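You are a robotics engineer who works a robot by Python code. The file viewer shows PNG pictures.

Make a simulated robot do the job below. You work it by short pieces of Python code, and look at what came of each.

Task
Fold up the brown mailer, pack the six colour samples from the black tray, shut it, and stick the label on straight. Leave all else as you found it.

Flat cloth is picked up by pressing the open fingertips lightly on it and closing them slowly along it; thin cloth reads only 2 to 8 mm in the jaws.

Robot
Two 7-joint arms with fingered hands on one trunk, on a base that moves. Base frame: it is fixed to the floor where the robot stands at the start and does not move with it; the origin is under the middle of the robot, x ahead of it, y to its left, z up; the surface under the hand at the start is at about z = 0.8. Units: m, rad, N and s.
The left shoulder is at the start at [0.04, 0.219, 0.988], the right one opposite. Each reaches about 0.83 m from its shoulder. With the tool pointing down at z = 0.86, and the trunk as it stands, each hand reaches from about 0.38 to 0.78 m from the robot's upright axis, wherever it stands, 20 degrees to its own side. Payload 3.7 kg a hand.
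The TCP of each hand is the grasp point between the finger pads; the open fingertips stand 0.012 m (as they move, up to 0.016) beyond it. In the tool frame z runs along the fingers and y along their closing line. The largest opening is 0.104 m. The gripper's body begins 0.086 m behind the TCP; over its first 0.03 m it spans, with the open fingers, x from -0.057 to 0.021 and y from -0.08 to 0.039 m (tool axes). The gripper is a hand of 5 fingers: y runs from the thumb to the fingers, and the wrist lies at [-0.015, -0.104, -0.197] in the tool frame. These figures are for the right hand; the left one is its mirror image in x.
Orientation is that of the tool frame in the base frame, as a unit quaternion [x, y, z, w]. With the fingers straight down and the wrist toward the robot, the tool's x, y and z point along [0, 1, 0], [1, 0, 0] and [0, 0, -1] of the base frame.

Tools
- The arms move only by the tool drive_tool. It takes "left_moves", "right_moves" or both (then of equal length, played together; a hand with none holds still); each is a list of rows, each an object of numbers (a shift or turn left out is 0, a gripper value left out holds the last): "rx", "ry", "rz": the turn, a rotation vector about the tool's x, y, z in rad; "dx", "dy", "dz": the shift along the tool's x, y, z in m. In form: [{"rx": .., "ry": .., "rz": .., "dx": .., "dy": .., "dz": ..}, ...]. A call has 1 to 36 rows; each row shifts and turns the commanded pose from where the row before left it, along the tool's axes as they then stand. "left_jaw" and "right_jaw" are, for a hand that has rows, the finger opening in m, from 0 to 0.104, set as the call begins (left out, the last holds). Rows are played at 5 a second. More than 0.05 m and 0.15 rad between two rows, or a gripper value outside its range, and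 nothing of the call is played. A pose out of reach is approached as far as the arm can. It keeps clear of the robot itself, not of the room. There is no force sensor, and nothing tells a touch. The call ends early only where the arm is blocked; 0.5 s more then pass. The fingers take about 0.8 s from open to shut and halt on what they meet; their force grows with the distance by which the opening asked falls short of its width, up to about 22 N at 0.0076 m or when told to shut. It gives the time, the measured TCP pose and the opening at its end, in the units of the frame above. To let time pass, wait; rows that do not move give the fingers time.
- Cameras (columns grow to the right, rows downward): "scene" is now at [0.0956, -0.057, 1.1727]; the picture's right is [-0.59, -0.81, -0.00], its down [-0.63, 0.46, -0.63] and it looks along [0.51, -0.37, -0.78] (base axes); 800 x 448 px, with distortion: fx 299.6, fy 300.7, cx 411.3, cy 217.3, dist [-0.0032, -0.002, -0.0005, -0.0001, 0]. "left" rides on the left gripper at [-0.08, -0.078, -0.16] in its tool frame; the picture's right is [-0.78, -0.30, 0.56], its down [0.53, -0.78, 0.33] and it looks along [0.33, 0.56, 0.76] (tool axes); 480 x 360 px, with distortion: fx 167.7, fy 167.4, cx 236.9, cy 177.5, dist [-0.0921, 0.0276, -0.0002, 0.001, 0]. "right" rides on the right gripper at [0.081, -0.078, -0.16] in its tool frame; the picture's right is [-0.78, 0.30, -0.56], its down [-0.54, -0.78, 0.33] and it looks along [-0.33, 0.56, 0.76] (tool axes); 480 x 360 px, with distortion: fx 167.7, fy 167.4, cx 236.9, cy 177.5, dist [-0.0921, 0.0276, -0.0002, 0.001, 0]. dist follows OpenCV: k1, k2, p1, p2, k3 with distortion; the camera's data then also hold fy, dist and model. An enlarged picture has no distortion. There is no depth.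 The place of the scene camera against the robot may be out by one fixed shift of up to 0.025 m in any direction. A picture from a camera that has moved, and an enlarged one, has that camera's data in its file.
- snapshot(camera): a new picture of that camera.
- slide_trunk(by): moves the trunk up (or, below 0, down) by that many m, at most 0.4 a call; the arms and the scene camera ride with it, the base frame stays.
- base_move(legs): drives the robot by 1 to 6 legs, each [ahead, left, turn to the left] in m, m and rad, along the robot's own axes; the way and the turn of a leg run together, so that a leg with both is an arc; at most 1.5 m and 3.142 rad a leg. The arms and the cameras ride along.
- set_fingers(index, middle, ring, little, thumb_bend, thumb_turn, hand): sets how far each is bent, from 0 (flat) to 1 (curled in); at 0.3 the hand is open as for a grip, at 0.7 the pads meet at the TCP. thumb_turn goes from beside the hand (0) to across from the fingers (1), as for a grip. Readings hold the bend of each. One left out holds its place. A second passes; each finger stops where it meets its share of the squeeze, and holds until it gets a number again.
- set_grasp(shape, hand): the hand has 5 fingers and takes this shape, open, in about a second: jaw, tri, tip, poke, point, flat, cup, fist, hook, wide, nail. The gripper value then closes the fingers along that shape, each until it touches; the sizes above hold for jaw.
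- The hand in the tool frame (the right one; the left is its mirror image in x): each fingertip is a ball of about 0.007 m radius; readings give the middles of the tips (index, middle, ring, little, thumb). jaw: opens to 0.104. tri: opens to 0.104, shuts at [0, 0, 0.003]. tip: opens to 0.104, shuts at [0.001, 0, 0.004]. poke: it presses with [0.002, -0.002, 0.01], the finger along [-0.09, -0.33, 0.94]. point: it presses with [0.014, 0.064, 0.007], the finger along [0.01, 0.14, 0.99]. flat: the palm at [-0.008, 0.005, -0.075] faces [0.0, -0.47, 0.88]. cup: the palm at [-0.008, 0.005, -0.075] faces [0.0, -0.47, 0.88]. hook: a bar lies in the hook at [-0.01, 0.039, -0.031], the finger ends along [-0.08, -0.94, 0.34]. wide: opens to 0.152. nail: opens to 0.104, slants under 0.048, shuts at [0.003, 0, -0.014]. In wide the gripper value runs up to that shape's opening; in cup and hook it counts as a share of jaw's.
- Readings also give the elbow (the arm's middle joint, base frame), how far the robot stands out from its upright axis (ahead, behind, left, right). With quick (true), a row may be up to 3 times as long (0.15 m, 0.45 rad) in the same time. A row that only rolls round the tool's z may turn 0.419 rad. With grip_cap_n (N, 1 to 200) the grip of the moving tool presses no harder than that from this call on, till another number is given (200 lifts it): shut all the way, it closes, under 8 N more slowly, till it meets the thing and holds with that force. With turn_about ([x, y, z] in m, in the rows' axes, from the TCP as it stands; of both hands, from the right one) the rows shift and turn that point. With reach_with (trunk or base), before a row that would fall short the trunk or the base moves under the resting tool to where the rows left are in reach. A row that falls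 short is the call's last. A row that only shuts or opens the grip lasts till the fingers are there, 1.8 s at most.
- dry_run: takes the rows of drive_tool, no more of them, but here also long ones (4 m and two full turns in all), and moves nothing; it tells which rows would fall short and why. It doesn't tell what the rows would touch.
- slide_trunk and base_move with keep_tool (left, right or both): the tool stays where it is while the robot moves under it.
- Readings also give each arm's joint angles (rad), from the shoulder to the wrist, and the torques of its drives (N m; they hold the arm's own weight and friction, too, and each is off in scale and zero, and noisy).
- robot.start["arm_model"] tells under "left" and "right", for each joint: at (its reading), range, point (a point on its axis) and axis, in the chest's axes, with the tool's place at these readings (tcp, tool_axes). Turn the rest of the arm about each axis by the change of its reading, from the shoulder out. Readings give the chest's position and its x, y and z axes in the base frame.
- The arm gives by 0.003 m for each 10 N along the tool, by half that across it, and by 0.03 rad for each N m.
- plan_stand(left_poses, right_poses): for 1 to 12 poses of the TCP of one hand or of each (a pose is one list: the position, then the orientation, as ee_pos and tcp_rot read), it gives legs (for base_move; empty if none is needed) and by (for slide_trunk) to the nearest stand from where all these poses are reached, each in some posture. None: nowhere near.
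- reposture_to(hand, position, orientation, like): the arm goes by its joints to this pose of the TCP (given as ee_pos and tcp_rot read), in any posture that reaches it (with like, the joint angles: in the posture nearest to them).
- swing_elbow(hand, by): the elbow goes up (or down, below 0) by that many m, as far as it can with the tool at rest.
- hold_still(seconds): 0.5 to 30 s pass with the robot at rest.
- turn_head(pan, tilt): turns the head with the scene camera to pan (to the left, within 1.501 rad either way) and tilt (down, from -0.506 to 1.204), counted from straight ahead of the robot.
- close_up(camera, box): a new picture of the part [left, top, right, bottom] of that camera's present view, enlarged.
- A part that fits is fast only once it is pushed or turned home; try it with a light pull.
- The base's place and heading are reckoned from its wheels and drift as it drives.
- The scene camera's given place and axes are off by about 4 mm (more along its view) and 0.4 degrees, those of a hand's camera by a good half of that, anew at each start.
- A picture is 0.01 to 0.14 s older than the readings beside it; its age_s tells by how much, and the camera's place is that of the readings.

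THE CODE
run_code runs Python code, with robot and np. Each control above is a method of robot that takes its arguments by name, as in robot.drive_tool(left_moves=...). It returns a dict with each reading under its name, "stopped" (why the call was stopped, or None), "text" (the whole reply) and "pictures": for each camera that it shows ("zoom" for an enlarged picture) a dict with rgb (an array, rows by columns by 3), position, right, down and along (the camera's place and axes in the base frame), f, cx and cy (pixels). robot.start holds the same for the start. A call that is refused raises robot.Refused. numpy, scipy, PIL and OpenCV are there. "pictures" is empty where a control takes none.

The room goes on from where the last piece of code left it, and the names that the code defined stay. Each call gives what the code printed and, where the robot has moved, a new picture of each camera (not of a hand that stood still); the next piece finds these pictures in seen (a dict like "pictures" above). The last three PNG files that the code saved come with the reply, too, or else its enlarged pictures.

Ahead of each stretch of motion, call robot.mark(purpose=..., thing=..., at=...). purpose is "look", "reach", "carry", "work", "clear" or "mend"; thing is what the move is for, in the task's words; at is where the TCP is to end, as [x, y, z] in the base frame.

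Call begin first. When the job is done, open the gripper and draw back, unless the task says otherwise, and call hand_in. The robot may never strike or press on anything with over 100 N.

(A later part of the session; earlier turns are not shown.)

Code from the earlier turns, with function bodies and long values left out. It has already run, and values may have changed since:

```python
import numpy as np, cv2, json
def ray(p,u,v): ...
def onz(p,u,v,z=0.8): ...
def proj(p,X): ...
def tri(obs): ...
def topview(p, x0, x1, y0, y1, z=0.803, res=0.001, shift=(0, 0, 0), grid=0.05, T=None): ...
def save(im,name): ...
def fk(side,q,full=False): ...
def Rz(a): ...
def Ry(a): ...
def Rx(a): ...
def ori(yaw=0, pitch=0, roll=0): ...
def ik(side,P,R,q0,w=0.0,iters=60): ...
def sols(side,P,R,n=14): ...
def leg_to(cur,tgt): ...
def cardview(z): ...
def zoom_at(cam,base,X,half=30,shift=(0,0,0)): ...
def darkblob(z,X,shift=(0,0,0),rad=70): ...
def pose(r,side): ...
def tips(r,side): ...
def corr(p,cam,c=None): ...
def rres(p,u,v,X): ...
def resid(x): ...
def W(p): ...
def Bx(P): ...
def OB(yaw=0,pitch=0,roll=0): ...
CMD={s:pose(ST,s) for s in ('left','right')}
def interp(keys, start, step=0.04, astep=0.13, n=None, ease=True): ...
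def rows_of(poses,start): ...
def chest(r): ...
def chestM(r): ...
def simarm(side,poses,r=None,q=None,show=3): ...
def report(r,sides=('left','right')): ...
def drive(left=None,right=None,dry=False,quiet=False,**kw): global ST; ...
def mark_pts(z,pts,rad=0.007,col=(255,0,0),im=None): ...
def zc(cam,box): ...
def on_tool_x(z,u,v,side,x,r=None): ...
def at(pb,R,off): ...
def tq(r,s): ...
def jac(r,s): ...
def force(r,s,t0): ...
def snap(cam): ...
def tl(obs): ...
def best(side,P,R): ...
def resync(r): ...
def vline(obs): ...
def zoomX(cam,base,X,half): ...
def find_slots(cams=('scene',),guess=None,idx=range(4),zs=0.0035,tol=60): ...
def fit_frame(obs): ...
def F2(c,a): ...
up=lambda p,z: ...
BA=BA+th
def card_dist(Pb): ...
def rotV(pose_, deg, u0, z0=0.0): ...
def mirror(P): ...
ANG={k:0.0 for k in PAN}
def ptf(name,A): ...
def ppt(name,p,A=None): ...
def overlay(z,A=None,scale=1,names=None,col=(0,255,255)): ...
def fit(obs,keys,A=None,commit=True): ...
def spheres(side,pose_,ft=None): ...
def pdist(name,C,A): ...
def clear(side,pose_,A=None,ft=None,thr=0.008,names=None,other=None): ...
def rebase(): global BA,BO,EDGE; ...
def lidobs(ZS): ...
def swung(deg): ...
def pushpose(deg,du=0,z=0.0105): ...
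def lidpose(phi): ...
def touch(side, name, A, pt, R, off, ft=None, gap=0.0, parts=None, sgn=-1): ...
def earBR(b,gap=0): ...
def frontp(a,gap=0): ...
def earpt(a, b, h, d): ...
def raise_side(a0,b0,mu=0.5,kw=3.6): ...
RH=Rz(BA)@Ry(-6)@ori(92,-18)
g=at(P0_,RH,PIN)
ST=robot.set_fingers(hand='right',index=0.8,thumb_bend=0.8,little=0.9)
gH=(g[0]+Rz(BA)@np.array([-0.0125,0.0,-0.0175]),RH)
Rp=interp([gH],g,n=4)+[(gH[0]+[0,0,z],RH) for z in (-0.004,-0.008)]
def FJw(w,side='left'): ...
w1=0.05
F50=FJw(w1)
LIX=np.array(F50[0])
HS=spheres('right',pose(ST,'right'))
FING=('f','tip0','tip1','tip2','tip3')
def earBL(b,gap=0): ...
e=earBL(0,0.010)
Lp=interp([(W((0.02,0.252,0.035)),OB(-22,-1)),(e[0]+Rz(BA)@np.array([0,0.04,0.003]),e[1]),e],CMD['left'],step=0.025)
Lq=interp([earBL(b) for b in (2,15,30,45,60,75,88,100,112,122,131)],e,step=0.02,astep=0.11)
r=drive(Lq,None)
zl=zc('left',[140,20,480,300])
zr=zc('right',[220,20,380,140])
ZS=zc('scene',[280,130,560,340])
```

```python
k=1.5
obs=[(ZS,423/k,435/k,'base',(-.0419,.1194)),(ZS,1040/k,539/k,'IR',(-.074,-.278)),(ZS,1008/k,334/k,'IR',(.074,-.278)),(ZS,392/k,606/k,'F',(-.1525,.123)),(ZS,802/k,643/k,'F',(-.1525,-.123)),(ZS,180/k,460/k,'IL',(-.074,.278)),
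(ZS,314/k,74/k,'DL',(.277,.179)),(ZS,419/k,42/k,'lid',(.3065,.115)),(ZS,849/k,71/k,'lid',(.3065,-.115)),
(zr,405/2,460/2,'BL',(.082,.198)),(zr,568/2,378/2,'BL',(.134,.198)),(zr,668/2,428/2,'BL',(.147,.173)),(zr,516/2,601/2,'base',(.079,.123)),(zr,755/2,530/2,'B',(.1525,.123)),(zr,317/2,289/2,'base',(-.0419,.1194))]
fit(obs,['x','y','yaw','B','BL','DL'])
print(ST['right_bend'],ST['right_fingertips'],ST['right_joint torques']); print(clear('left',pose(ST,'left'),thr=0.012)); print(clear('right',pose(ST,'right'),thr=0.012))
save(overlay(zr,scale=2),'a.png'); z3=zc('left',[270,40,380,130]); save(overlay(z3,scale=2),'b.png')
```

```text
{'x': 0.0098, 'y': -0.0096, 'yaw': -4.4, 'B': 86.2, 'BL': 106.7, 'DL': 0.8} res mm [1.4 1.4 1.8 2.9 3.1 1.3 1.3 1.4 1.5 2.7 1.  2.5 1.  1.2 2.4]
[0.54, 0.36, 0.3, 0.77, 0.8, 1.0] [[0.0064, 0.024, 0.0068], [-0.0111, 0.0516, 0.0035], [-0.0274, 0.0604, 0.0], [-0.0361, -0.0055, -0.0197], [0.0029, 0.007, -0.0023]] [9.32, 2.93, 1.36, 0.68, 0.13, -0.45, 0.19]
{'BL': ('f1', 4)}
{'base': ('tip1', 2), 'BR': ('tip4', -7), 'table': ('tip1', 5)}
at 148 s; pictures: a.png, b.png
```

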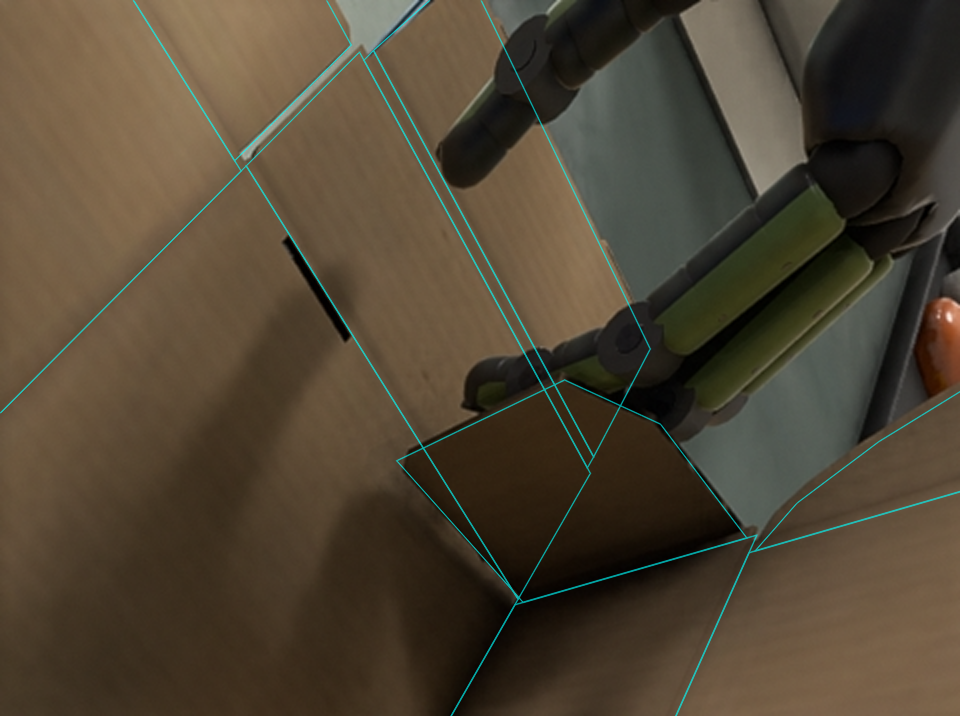

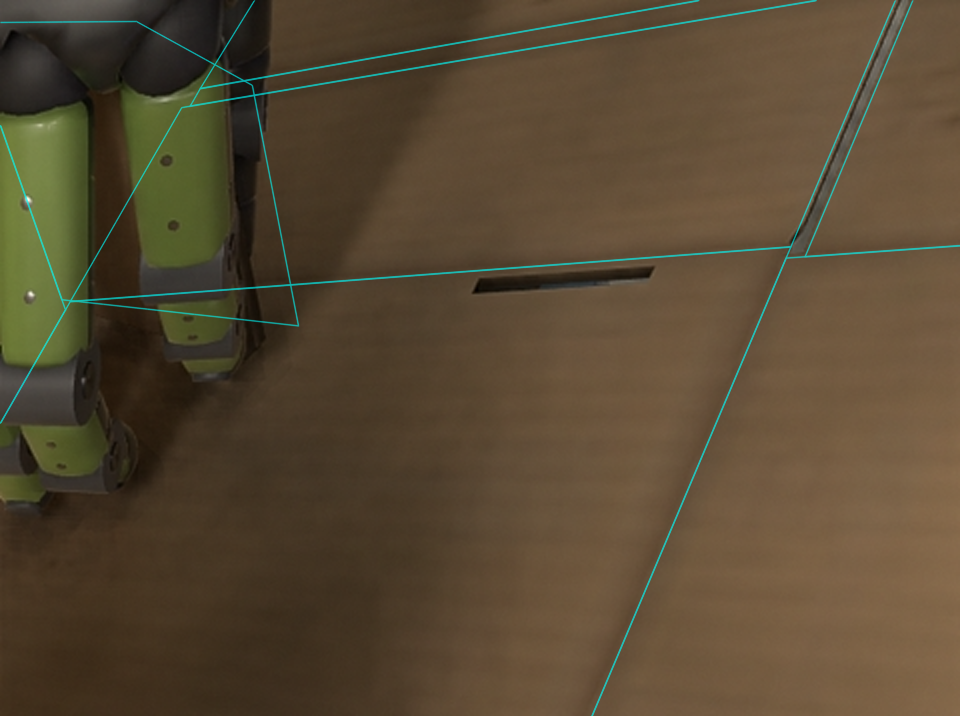

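```python
ANG.update(BR=112)
def earBL2(b,gap=0):
    A=dict(ANG,BL=b); yaw=np.interp(b,[100,135],[-22,-18])
    return touch('left','BL',A,(0.079+0.026,0.123+0.060),OB(yaw,4,-12),LIX,F50,gap,parts=FING)
for b in (107,120,131):
    p=earBL2(b); C,r_,nm=spheres('left',p,F50); d=pdist('BL',C,dict(ANG,BL=b))-r_; print(b,Bx(p[0]+p[1]@LIX).round(3),[(n,round(x*1000)) for n,x in zip(nm,d) if x<0.015],clear('left',p,dict(ANG,BL=b),F50,thr=0.015))
hH=(CMD['right'][0]+Rz(BA)@np.array([-0.002,-0.002,-0.006]),RH)
Rp=interp([hH],CMD['right'],n=3)
Lq=interp([earBL2(104,0.002)],CMD['left'],n=4)+[earBL2(b) for b in (111,118,124,129,131)]
robot.mark(purpose='work',thing='back left ear of the brown mailer',at=Lq[-1][0].tolist())
r=drive(Lq,Rp); print(ST['right_bend'],ST['right_joint torques'])
ANG.update(BL=130,B=88)
zr=zc('right',[220,20,380,140]); save(overlay(zr,scale=2),'a.png')
ZS=zc('scene',[280,130,560,340]); save(overlay(ZS,scale=1.5),'b.png')
```

```text
107 [0.04  0.102 0.032] [('f0', 11), ('f0', 4), ('f0', 2), ('tip0', 0), ('f1', 11), ('f1', 11), ('tip1', 14)] {'BL': ('tip0', 0), 'table': ('tip4', 20)}
120 [0.042 0.088 0.032] [('f0', 11), ('f0', 4), ('f0', 2), ('tip0', 0), ('f1', 14), ('f1', 7), ('f1', 7), ('tip1', 12)] {'BL': ('tip0', 0), 'table': ('tip4', 19)}
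131 [0.047 0.078 0.031] [('f0', 10), ('f0', 3), ('f0', 1), ('tip0', 0), ('f1', 10), ('f1', 2), ('f1', 3), ('tip1', 9)] {'BL': ('tip0', 0), 'table': ('tip4', 19)}
t 150.1
left tcp [0.0175 0.094  0.0308] meas-cmd mm [-0.8  0.3 -0.8] rot [ 0.     0.001 -0.007] w 0.0492 elbow [-0.272  0.397  0.166] q [ 0.23  0.65 -0.71  2.11  0.42 -1.09  0.66]
   tips [[0.0446, 0.0772, 0.03], [0.0517, 0.0933, 0.0267], [0.0566, 0.1084, 0.0265], [0.0648, 0.1251, 0.0362], [-0.0129, 0.1044, 0.0255]]
right tcp [ 0.0259 -0.1222  0.0271] meas-cmd mm [ 3.5  5.7 10.1] rot [ 0.032 -0.015  0.006] w 0.0052 elbow [-0.156 -0.407  0.232] q [ 0.76  0.67 -1.09  1.86  1.07 -1.29 -0.63]
   tips [[0.0208, -0.1036, 0.0149], [0.0381, -0.0742, 0.0117], [0.053, -0.0632, 0.0135], [0.0604, -0.1213, 0.0539], [0.0225, -0.1183, 0.0275]]
[0.57, 0.37, 0.3, 0.77, 0.77, 1.0] [5.5, 4.45, -1.82, -0.63, -0.19, -1.25, 0.16]
at 150 s; pictures: scene, left, a.png, b.png
```

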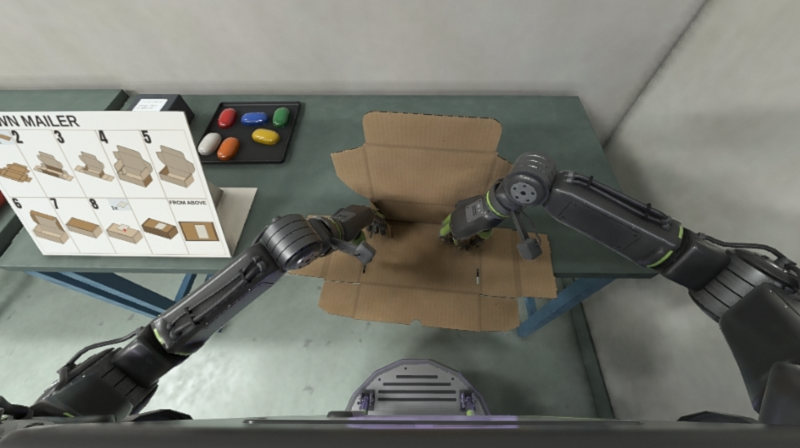

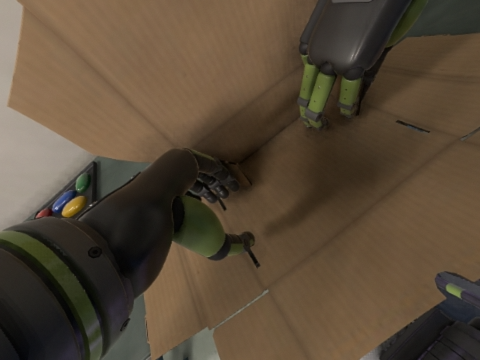

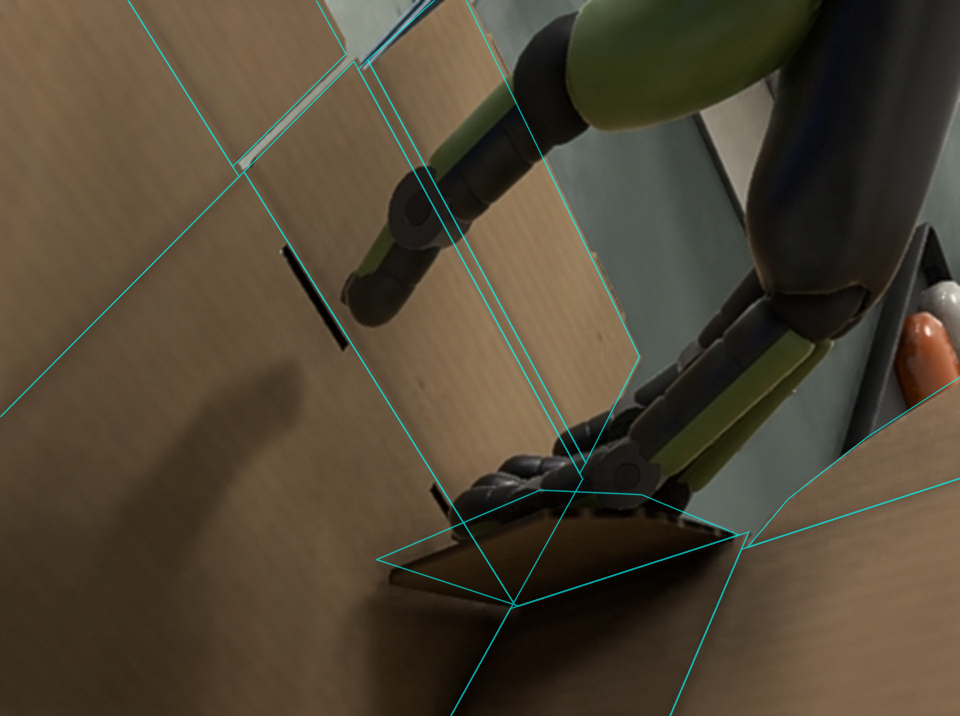

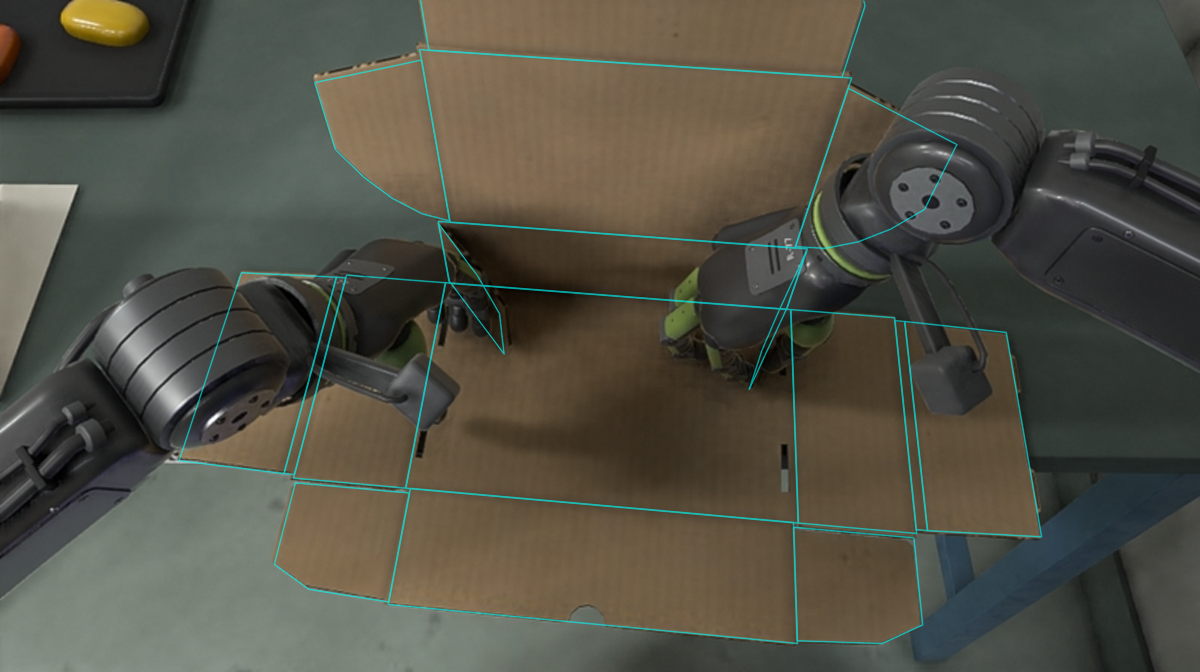

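```python
robot.mark(purpose='work',thing='back left ear crease',at=CMD['left'][0].tolist())
robot.hold_still(seconds=30); ST=robot.hold_still(seconds=12)
ANG.update(B=86,BL=100)
piv=np.array([0.04,-0.078,0]); A2=swung(4.6); print({k:round(float(A2[k]),4) for k in ('x','y','yaw')})
RL=OB(-22,-10)
def hook(A,du,z): 
    p=ppt('IL',(0.0805+du,0.236),A); p[2]=z; return at(p,RL,LIX)
Lp=interp([at((0.035,0.16,0.04),OB(-20,0,-8),LIX),hook(ANG,0.008,0.03),hook(ANG,0.008,0.010)],CMD['left'],step=0.03)+[hook(ANG,0.007,0.0055)]
Lq=[hook(swung(d),0,0.0055) for d in (0,0.8,2,3.2,4.2,4.8)]
print([clear('left',p,ft=F50,names=['BL','B','DL','lid','IL']) for p in Lp]); simarm('left',Lp+Lq,show=4)
w2=0.07; F70=FJw(w2); LTH=np.array(F70[4]); THB=('th','tip4')
def frontL(a,gap=0,A0=None):
    A=dict(A0 or ANG,F=a); yaw=np.interp(a,[0,135],[-48,-45]); pit=np.interp(a,[0,45,90,135],[38,28,14,-2]); rr=np.interp(a,[0,60,135],[0.060,0.056,0.056])
    return touch('left','F',A,(-0.079-rr,0.055),OB(yaw,pit),LTH,F70,gap,parts=THB)
HS=spheres('right',pose(ST,'right'))
for a in (0,15,30,50,70,90,110,133):
    p=frontL(a,A0=A2); print(a,Bx(p[0]+p[1]@LTH).round(3),clear('left',p,dict(A2,F=a),F70,other=HS,thr=0.012))
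simarm('left',interp([frontL(a,A0=A2) for a in (0,30,60,90,133)],Lq[-1]),show=3);
```

```text
{'x': 0.0044, 'y': -0.0122, 'yaw': 0.1819}
[{'BL': ('f0', -7)}, {}, {}, {}, {}, {}, {'table': ('tip1', 18)}, {'IL': ('tip0', 7), 'table': ('tip1', 3)}, {'IL': ('tip0', 5), 'table': ('tip1', -2)}]
left 0 err 0.0000 marg 0.39 elbow [-0.272  0.409  0.172] card 0.266 [ 0.24  0.69 -0.7   2.12  0.45 -1.09  0.65]
left 4 err 0.0000 marg 0.51 elbow [-0.251  0.451  0.222] card 0.183 [ 0.39  0.87 -0.67  2.    0.76 -1.14  0.43]
left 8 err 0.0000 marg 0.77 elbow [-0.217  0.433  0.22 ] card 0.148 [ 0.52  0.79 -0.74  1.74  0.8  -1.18  0.25]
left 12 err 0.0001 marg 0.68 elbow [-0.235  0.446  0.224] card 0.149 [ 0.46  0.85 -0.72  1.83  0.79 -1.17  0.3 ]
left 14 err 0.0000 marg 0.65 elbow [-0.241  0.45   0.226] card 0.150 [ 0.44  0.87 -0.72  1.87  0.79 -1.17  0.31]
0 [-0.135  0.042 -0.022] {'F': ('th', 0)}
15 [-0.137  0.042 -0.002] {'F': ('th', 0)}
30 [-0.132  0.042  0.018] {'F': ('th', 0)}
50 [-0.118  0.042  0.04 ] {'F': ('tip4', 0)}
70 [-0.102  0.042  0.052] {'F': ('tip4', 0)}
90 [-0.084  0.043  0.058] {'F': ('tip4', 0)}
110 [-0.064  0.043  0.058] {'F': ('tip4', 0)}
133 [-0.043  0.043  0.049] {'F': ('tip4', 0), 'hand': ('tip0', 'f1', 23)}
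left 0 err 0.0000 marg 0.58 elbow [-0.253  0.455  0.225] card 0.163 [ 0.39  0.89 -0.72  1.93  0.75 -1.1   0.34]
left 3 err 0.0001 marg 0.34 elbow [-0.324  0.455  0.206] card 0.247 [ 0.04  0.89 -0.71  2.18  0.37 -0.71  0.45]
left 6 err 0.0000 marg 0.35 elbow [-0.402  0.415  0.174] card 0.321 [-0.29  0.72 -0.71  2.16 -0.04 -0.27  0.39]
left 9 err 0.0000 marg 0.14 elbow [-0.343  0.402  0.157] card 0.349 [-0.04  0.68 -0.86  2.37  0.08 -0.76  0.36]
left 12 err 0.0001 marg 0.35 elbow [-0.223  0.346  0.151] card 0.277 [ 0.39  0.47 -0.91  2.16  0.43 -1.31  0.31]
left 13 err 0.0000 marg 0.42 elbow [-0.208  0.335  0.153] card 0.268 [ 0.44  0.43 -0.91  2.1   0.47 -1.37  0.3 ]
at 192 s; pictures: scene
```

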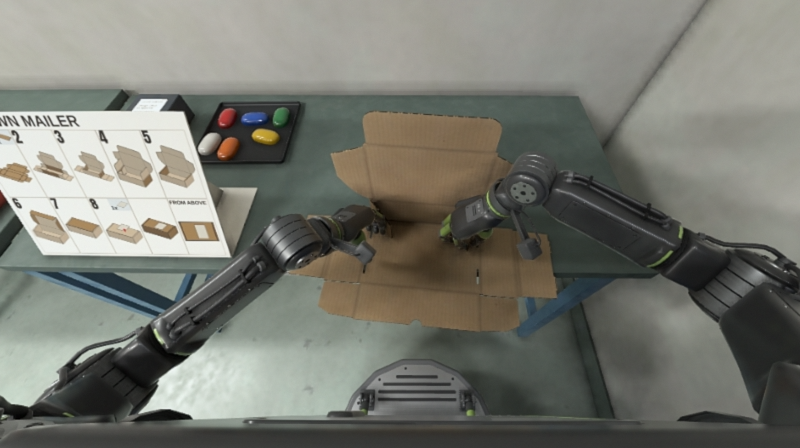

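```python
robot.mark(purpose='mend',thing='brown mailer',at=Lq[-1][0].tolist())
r=drive(Lp+Lq,None); report(r,('right',))
ANG.update(A2)
zr=zc('right',[220,20,380,140]); save(overlay(zr,scale=2),'a.png')
ZS=zc('scene',[280,130,560,340]); save(overlay(ZS,scale=1.5),'b.png')
```

```text
t 195.5
left tcp [0.0603 0.2395 0.0176] meas-cmd mm [ 3.5 -1.8  2.8] rot [-0.006 -0.022  0.002] w 0.0517 elbow [-0.242  0.449  0.227] q [ 0.43  0.87 -0.7   1.87  0.78 -1.15  0.31]
   tips [[0.089, 0.2221, 0.0088], [0.0936, 0.2381, 0.0088], [0.0998, 0.2523, 0.0119], [0.1105, 0.2652, 0.0244], [0.0306, 0.2527, 0.0195]]
right tcp [ 0.026  -0.1212  0.0264] meas-cmd mm [3.5 6.7 9.4] rot [ 0.029 -0.01   0.011] w 0.0049 elbow [-0.15  -0.408  0.234] q [ 0.76  0.67 -1.09  1.86  1.08 -1.3  -0.63]
   tips [[0.0208, -0.1025, 0.0137], [0.0363, -0.0734, 0.0097], [0.0527, -0.0621, 0.0125], [0.0609, -0.1205, 0.0519], [0.0225, -0.1173, 0.0268]]
at 195 s; pictures: scene, left, a.png, b.png
```

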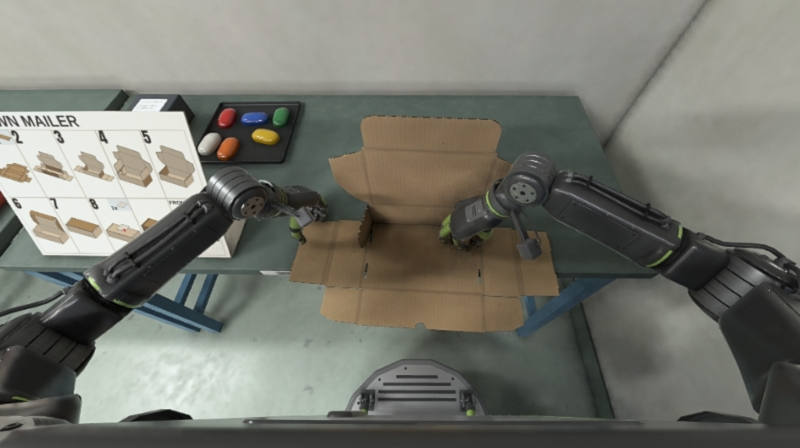

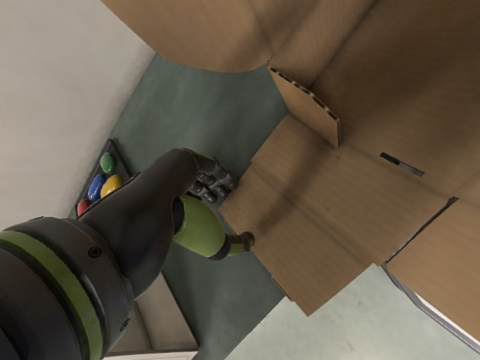

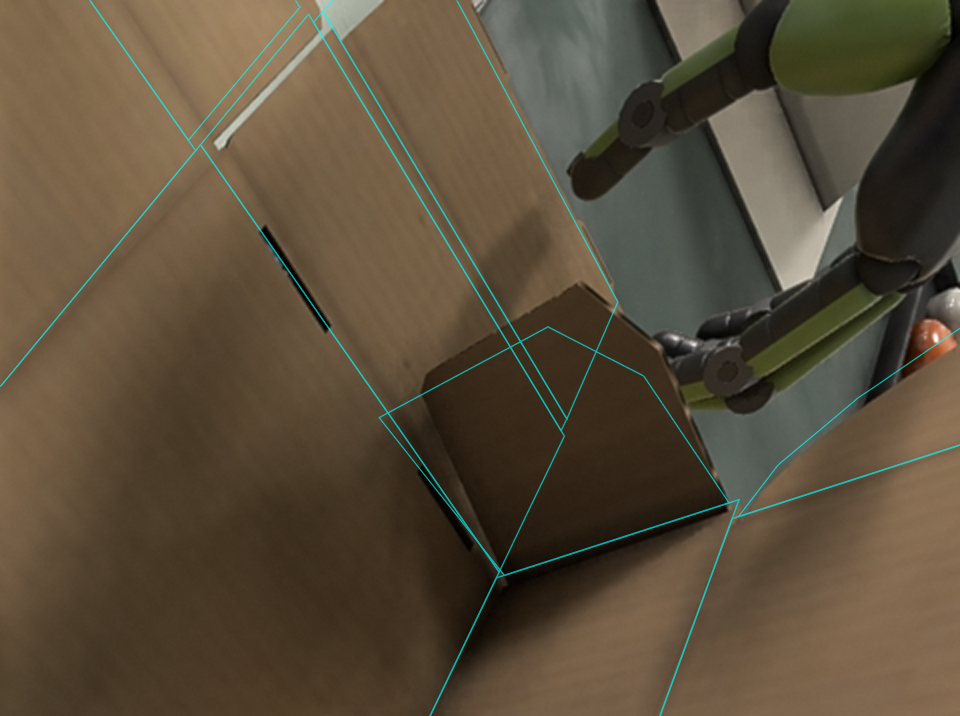

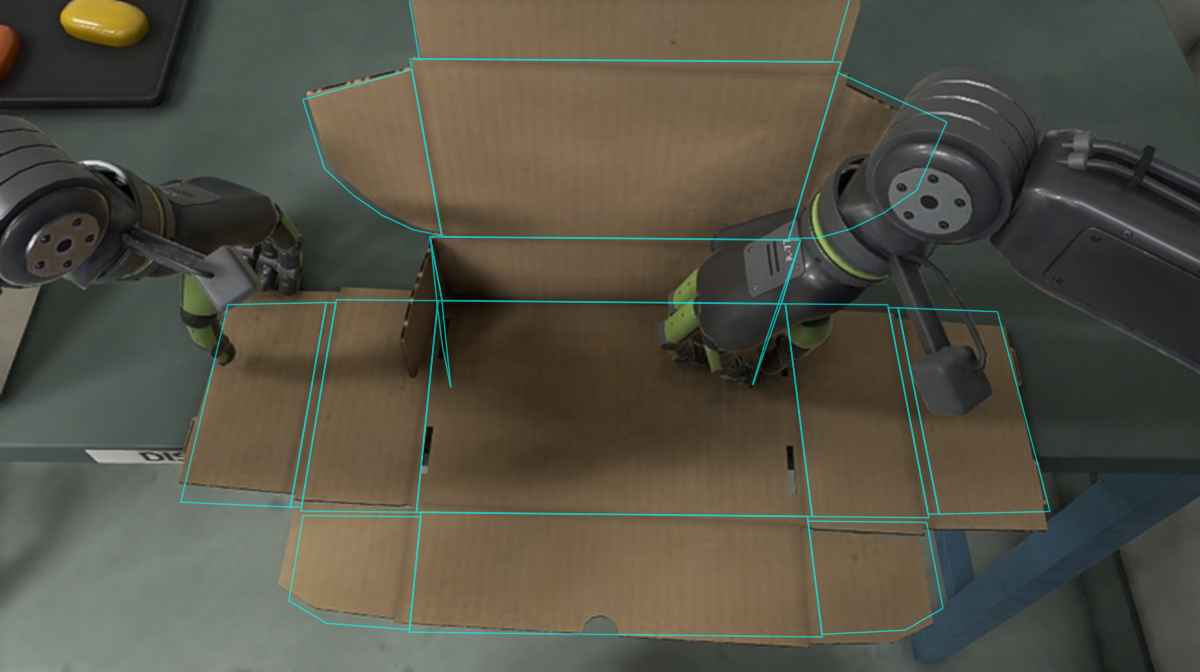

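```python
k=1.5; zl=zc('left',[200,40,480,330])
obs=[(ZS,427/k,450/k,'base',(-.0419,.1194)),(ZS,791/k,470/k,'base',(-.0419,-.1194)),(ZS,1046/k,530/k,'IR',(-.074,-.278)),(ZS,1011/k,325/k,'IR',(.074,-.278)),(ZS,408/k,623/k,'F',(-.1525,.123)),(ZS,807/k,645/k,'F',(-.1525,-.123)),(ZS,179/k,482/k,'IL',(-.074,.278)),(ZS,341/k,289/k,'OL',(.079,.2)),
(ZS,307/k,94/k,'DL',(.277,.179)),(ZS,414/k,58/k,'lid',(.3065,.115)),
(zr,424/2,388/2,'BL',(.082,.198)),(zr,580/2,282/2,'BL',(.134,.198)),(zr,661/2,348/2,'BL',(.147,.173)),(zr,505/2,585/2,'base',(.079,.123)),(zr,295/2,279/2,'base',(-.0419,.1194))]
fit(obs,['x','y','yaw','B','BL','OL'])
save(overlay(zl,scale=2.4),'a.png'); print(ppt('IL',(-.074,.25)),ppt('IL',(.0755,.23)))
```

```text
{'x': 0.0042, 'y': -0.0118, 'yaw': -2.3, 'B': 87.3, 'BL': 78.9, 'OL': 0.7} res mm [1.2 1.2 1.3 4.5 5.9 2.2 0.7 0.3 1.2 0.9 3.4 0.6 0.8 3.1 2.8]
[-0.0597  0.2409  0.0034] [0.0888 0.215  0.0032]
at 195 s; pictures: a.png
```

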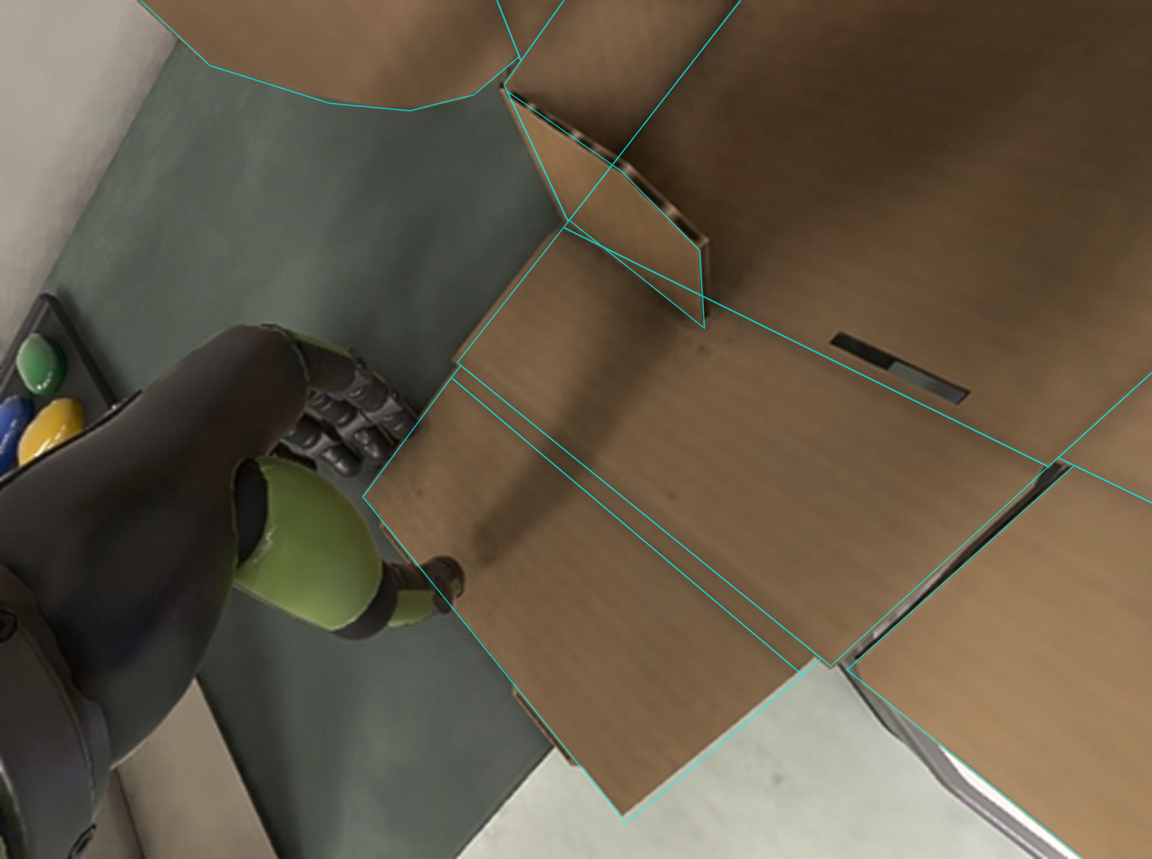

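```python
kk=2.4
obs2=obs+[(zl,622/kk,816/kk,'IL',(-.074,.278)),(zl,364/kk,497/kk,'IL',(.074,.278)),(zl,453/kk,358/kk,'OL',(.079,.2)),(zl,826/kk,664/kk,'OL',(-.079,.2)),(zl,900/kk,368/kk,'base',(-.0419,.1194)),(zl,1056/kk,459/kk,'base',(-.079,.124)),(zl,709/kk,240/kk,'BL',(.134,.198))]
fit(obs2,['x','y','yaw','B','BL','OL','TL','F'])
print(ppt('IL',(-.074,.25)),ppt('IL',(.0755,.23)))
z=zc('left',[190,150,270,215]); save(cv2.resize(mark_pts(z,tips(ST,'left')[:2]),None,fx=2,fy=2),'a.png')
save(overlay(ZS,scale=1.5),'b.png')
```

```text
{'x': 0.0044, 'y': -0.0118, 'yaw': -2.3, 'B': 87.3, 'BL': 80.4, 'OL': 1.6, 'TL': -2.9, 'F': -18.3} res mm [1.2 1.3 1.3 4.5 2.2 3.2 0.8 1.  1.2 0.9 3.4 0.9 1.2 3.2 2.8 1.  0.8 1.4 0.8 0.8 0.5 1.1]
[-0.0596  0.2409  0.0029] [0.089  0.215  0.0034]
at 195 s; pictures: a.png, b.png
```

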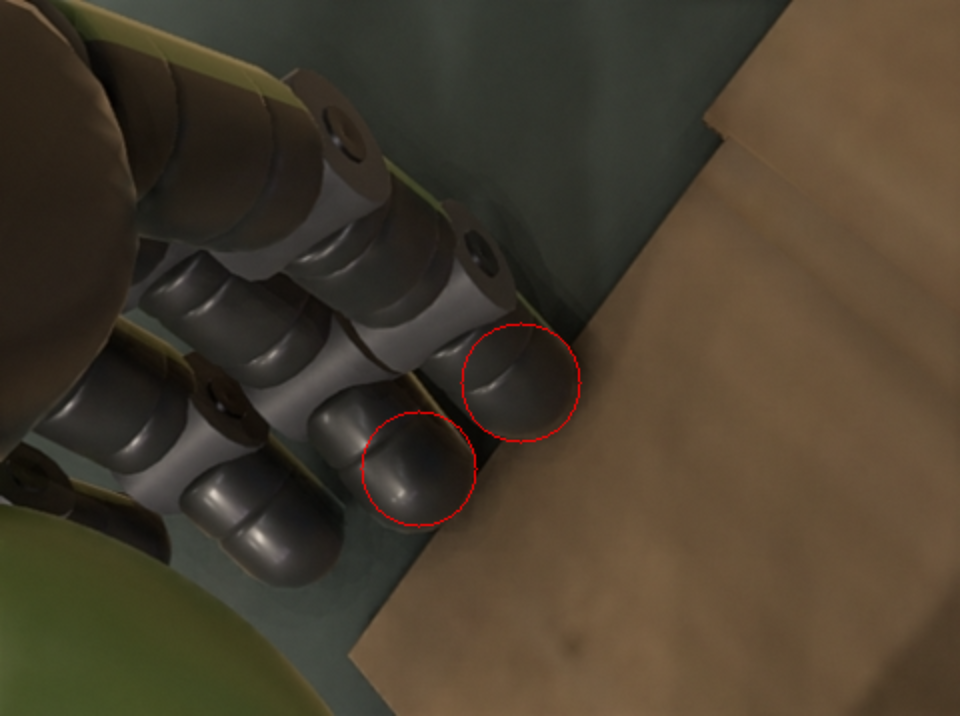

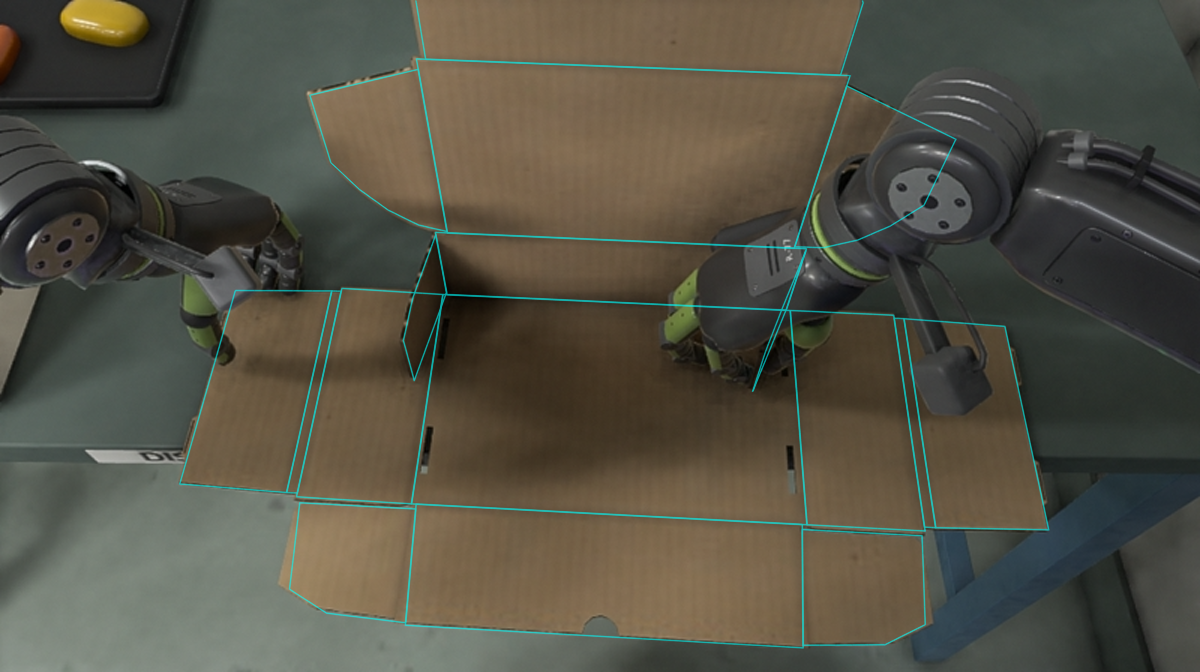

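```python
ANG.update(F=0,OL=0,TL=0)
piv=np.array([0.04,-0.09,0])
hL=(hH[0]+Rz(BA)@np.array([0.0015,0.002,0.0045]),RH)
Lq=[hook(swung(d),-0.003,0.0045) for d in (0,0.8,1.8,2.6,3.0)]
robot.mark(purpose='mend',thing='brown mailer',at=Lq[-1][0].tolist())
drive([CMD['left']]+Lq,[hL],quiet=True)
A2=swung(3.0)
def frontL(a,gap=0,A0=None):
    A=dict(A0 or ANG,F=a); yaw=np.interp(a,[0,60,135],[-32,-42,-45]); pit=np.interp(a,[0,45,90,135],[36,27,14,-2]); rr=np.interp(a,[0,60,135],[0.060,0.056,0.056])
    return touch('left','F',A,(-0.079-rr,0.06),OB(yaw,pit),LTH,F70,gap,parts=THB)
e=frontL(0,0.004,A2); pe=Bx(e[0]+e[1]@LTH)
Lp=interp([(CMD['left'][0]+Rz(BA)@np.array([0.004,0,0.025]),CMD['left'][1]),at((-0.10,0.19,0.04),OB(-28,15),LTH),at((-0.182,0.10,0.02),OB(-32,32),LTH),at((-0.18,pe[1]+0.01,pe[2]),OB(-32,36),LTH)],CMD['left'])
print([clear('left',p,A2,ft=F70) for p in Lp]); simarm('left',Lp,show=4)
robot.mark(purpose='reach',thing='front wall of the brown mailer',at=e[0].tolist())
r=drive(Lp,[hL,hH],left_jaw=w2)
ANG.update(A2)
zl=zc('left',[140,40,480,330]); save(overlay(zl,scale=2.4),'a.png')
ZS=zc('scene',[280,130,560,340]); save(overlay(ZS,scale=1.5),'b.png')
```

```text
[{'table': ('tip1', 15)}, {}, {}, {}, {}, {}, {}, {}, {}, {}]
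left 0 err 0.0000 marg 0.59 elbow [-0.241  0.456  0.23 ] card 0.154 [ 0.45  0.88 -0.7   1.92  0.8  -1.22  0.33]
left 4 err 0.0002 marg 0.08 elbow [-0.379  0.483  0.242] card 0.260 [-0.28  1.02 -0.55  2.44  0.01 -0.73  0.74]
left 8 err 0.0000 marg 0.27 elbow [-0.531  0.348  0.193] card 0.381 [-0.76  0.46 -0.52  2.24 -0.81 -0.17  0.78]
left 9 err 0.0000 marg 0.35 elbow [-0.54   0.321  0.187] card 0.390 [-0.77  0.37 -0.5   2.16 -0.87 -0.09  0.77]
t 200.5
left tcp [-0.1538  0.0377  0.0019] meas-cmd mm [-2.2  0.9  0.5] rot [-0.002 -0.005 -0.002] w 0.0716 elbow [-0.546  0.317  0.189] q [-0.78  0.36 -0.48  2.16 -0.78 -0.06  0.69]
   tips [[-0.1266, 0.0129, 0.024], [-0.1175, 0.0281, 0.0238], [-0.1098, 0.0427, 0.0263], [-0.1087, 0.0592, 0.0369], [-0.1821, 0.0544, -0.0252]]
right tcp [ 0.0247 -0.1214  0.0279] meas-cmd mm [ 2.2  6.5 10.9] rot [ 0.021 -0.012  0.017] w 0.0047 elbow [-0.151 -0.404  0.23 ] q [ 0.76  0.67 -1.09  1.86  1.08 -1.3  -0.63]
   tips [[0.0197, -0.1018, 0.0137], [0.0348, -0.0745, 0.0118], [0.0511, -0.0622, 0.0136], [0.0595, -0.1203, 0.0535], [0.0213, -0.1152, 0.0282]]
at 201 s; pictures: scene, left, a.png, b.png
```

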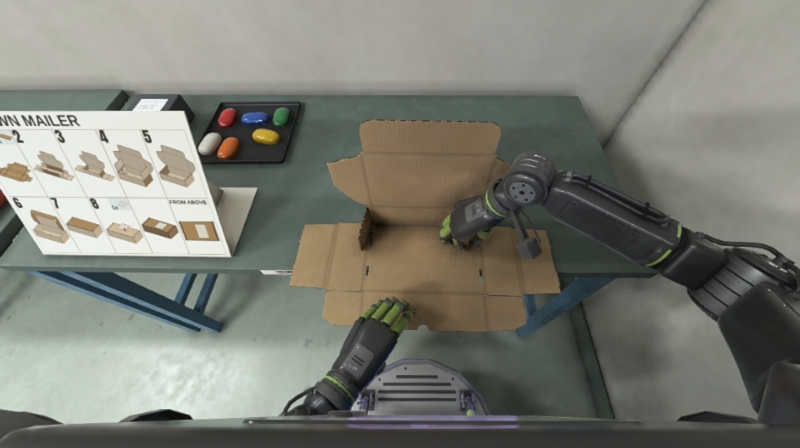

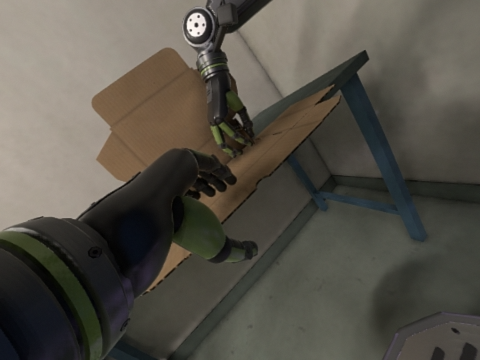

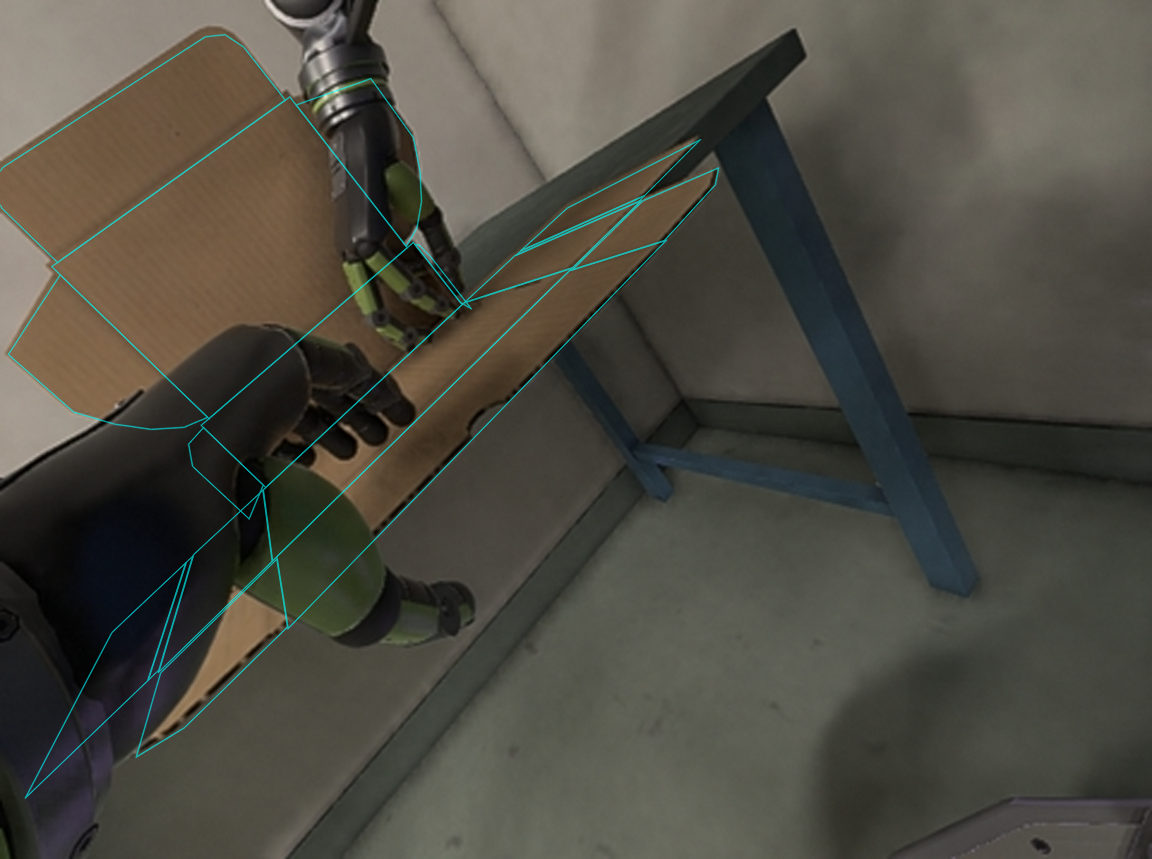

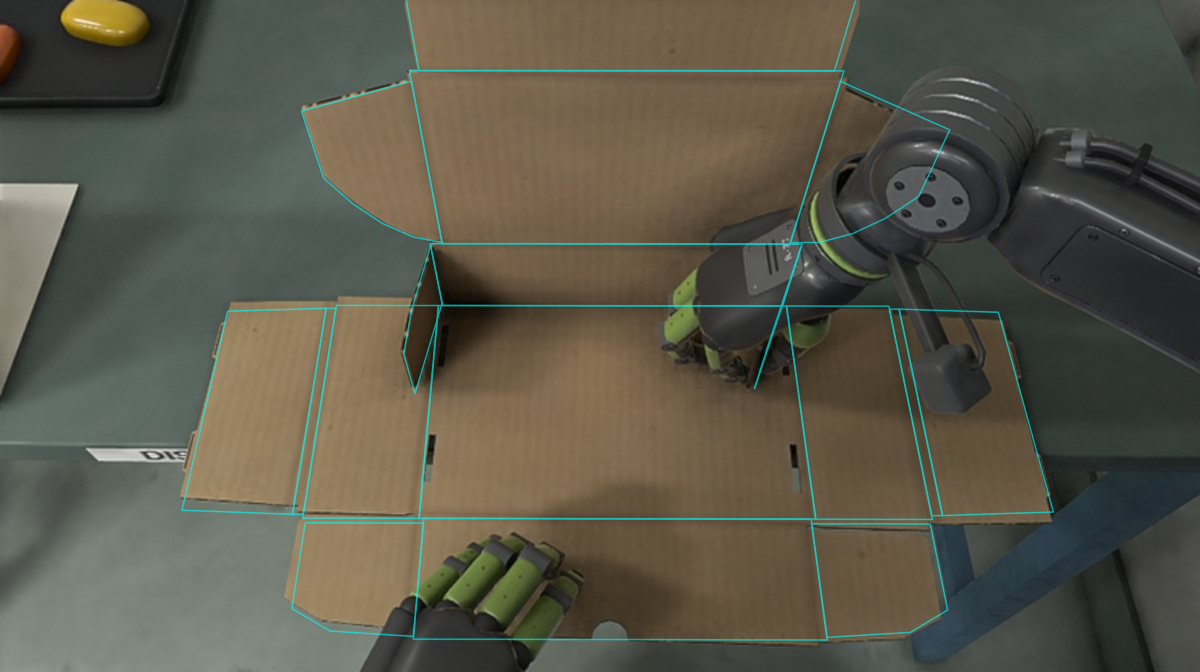

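```python
k=1.5
obs=[(ZS,430.5/k,458/k,'base',(-.0419,.1194)),(ZS,795.5/k,469/k,'base',(-.0419,-.1194)),(ZS,1052/k,521/k,'IR',(-.074,-.278)),(ZS,1008/k,318/k,'IR',(.074,-.278)),(ZS,183/k,497/k,'IL',(-.074,.278)),(ZS,338/k,296/k,'OL',(.079,.2)),(ZS,231/k,303/k,'IL',(.074,.278)),(ZS,301/k,107/k,'DL',(.277,.179)),(ZS,410/k,68/k,'lid',(.3065,.115))]
fit(obs,['x','y','yaw','B']); rebase()
e=frontL(0,0.003)
Lq=interp([e]+[frontL(a) for a in (2,12,25,40,55,70,85,100,112,122,130,133)],CMD['left'],step=0.016,astep=0.1)
print(len(Lq)); simarm('left',Lq,show=3); drive(Lq,None,dry=True)
```

```text
{'x': 0.0008, 'y': -0.0134, 'yaw': -0.8, 'B': 88.0} res mm [0.9 1.3 0.3 4.1 1.5 1.8 1.1 2.  1.3]
frame [ 0.2069 -0.2475  0.8   ] -8.301608470832022 edge -0.03556067774844973
13
left 0 err 0.0000 marg 0.35 elbow [-0.537  0.331  0.179] card 0.387 [-0.72  0.39 -0.52  2.16 -0.76 -0.12  0.7 ]
left 3 err 0.0000 marg 0.31 elbow [-0.476  0.367  0.159] card 0.374 [-0.5   0.51 -0.66  2.2  -0.63 -0.32  0.71]
left 6 err 0.0000 marg 0.14 elbow [-0.37   0.417  0.161] card 0.364 [-0.11  0.7  -0.9   2.38 -0.19 -0.73  0.58]
left 9 err 0.0000 marg 0.20 elbow [-0.26   0.397  0.163] card 0.300 [ 0.32  0.62 -0.97  2.31  0.29 -1.12  0.45]
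left 12 err 0.0000 marg 0.41 elbow [-0.202  0.364  0.17 ] card 0.262 [ 0.52  0.5  -1.    2.1   0.52 -1.31  0.37]
every row is in reach
left fingertips at the last pose, as now bent (base frame): [[0.213, -0.253, 0.845], [0.227, -0.242, 0.845], [0.24, -0.232, 0.848], [0.252, -0.224, 0.861], [0.167, -0.181, 0.848]]
at 201 s; pictures: scene
```

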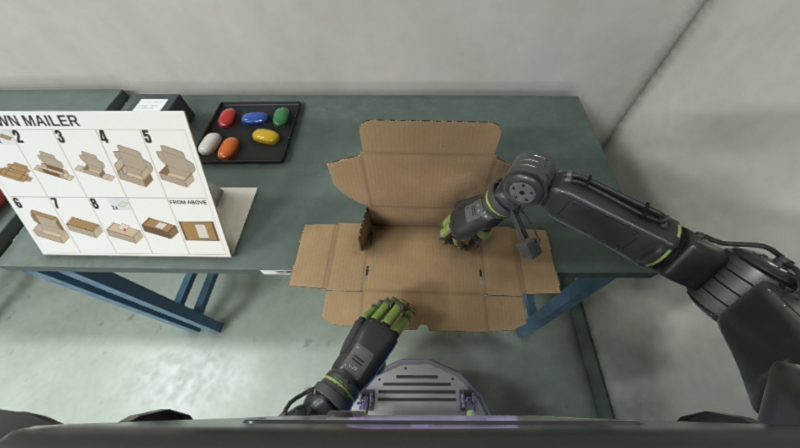

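```python
report(ST)
print({k:(Bx(v[0]).round(4)) for k,v in CMD.items()})
z=zc('scene',[280,130,560,340]); save(overlay(z,ANG,1.5),'a.png')
s=snap('scene'); save(s['rgb'],'b.png')
```

```text
left tcp [-0.1553  0.049   0.0019] meas-cmd mm [-2.2  0.9  0.5] rot [-0.002 -0.005 -0.002] w 0.0716 elbow [-0.552  0.323  0.189] q [-0.78  0.36 -0.48  2.16 -0.78 -0.06  0.69]
   tips [[-0.1277, 0.0246, 0.024], [-0.1189, 0.0399, 0.0238], [-0.1114, 0.0546, 0.0263], [-0.1105, 0.0711, 0.0369], [-0.1838, 0.0654, -0.0252]]
right tcp [ 0.0253 -0.1076  0.0279] meas-cmd mm [ 2.2  6.5 10.9] rot [ 0.021 -0.012  0.017] w 0.0047 elbow [-0.147 -0.393  0.23 ] q [ 0.76  0.67 -1.09  1.86  1.08 -1.3  -0.63]
   tips [[0.0201, -0.0881, 0.0137], [0.0348, -0.0606, 0.0118], [0.0509, -0.0481, 0.0136], [0.0601, -0.1061, 0.0535], [0.0219, -0.1016, 0.0282]]
{'left': array([-0.1531,  0.0481,  0.0014]), 'right': array([ 0.0232, -0.1142,  0.017 ])}
at 201 s; pictures: a.png, b.png
```

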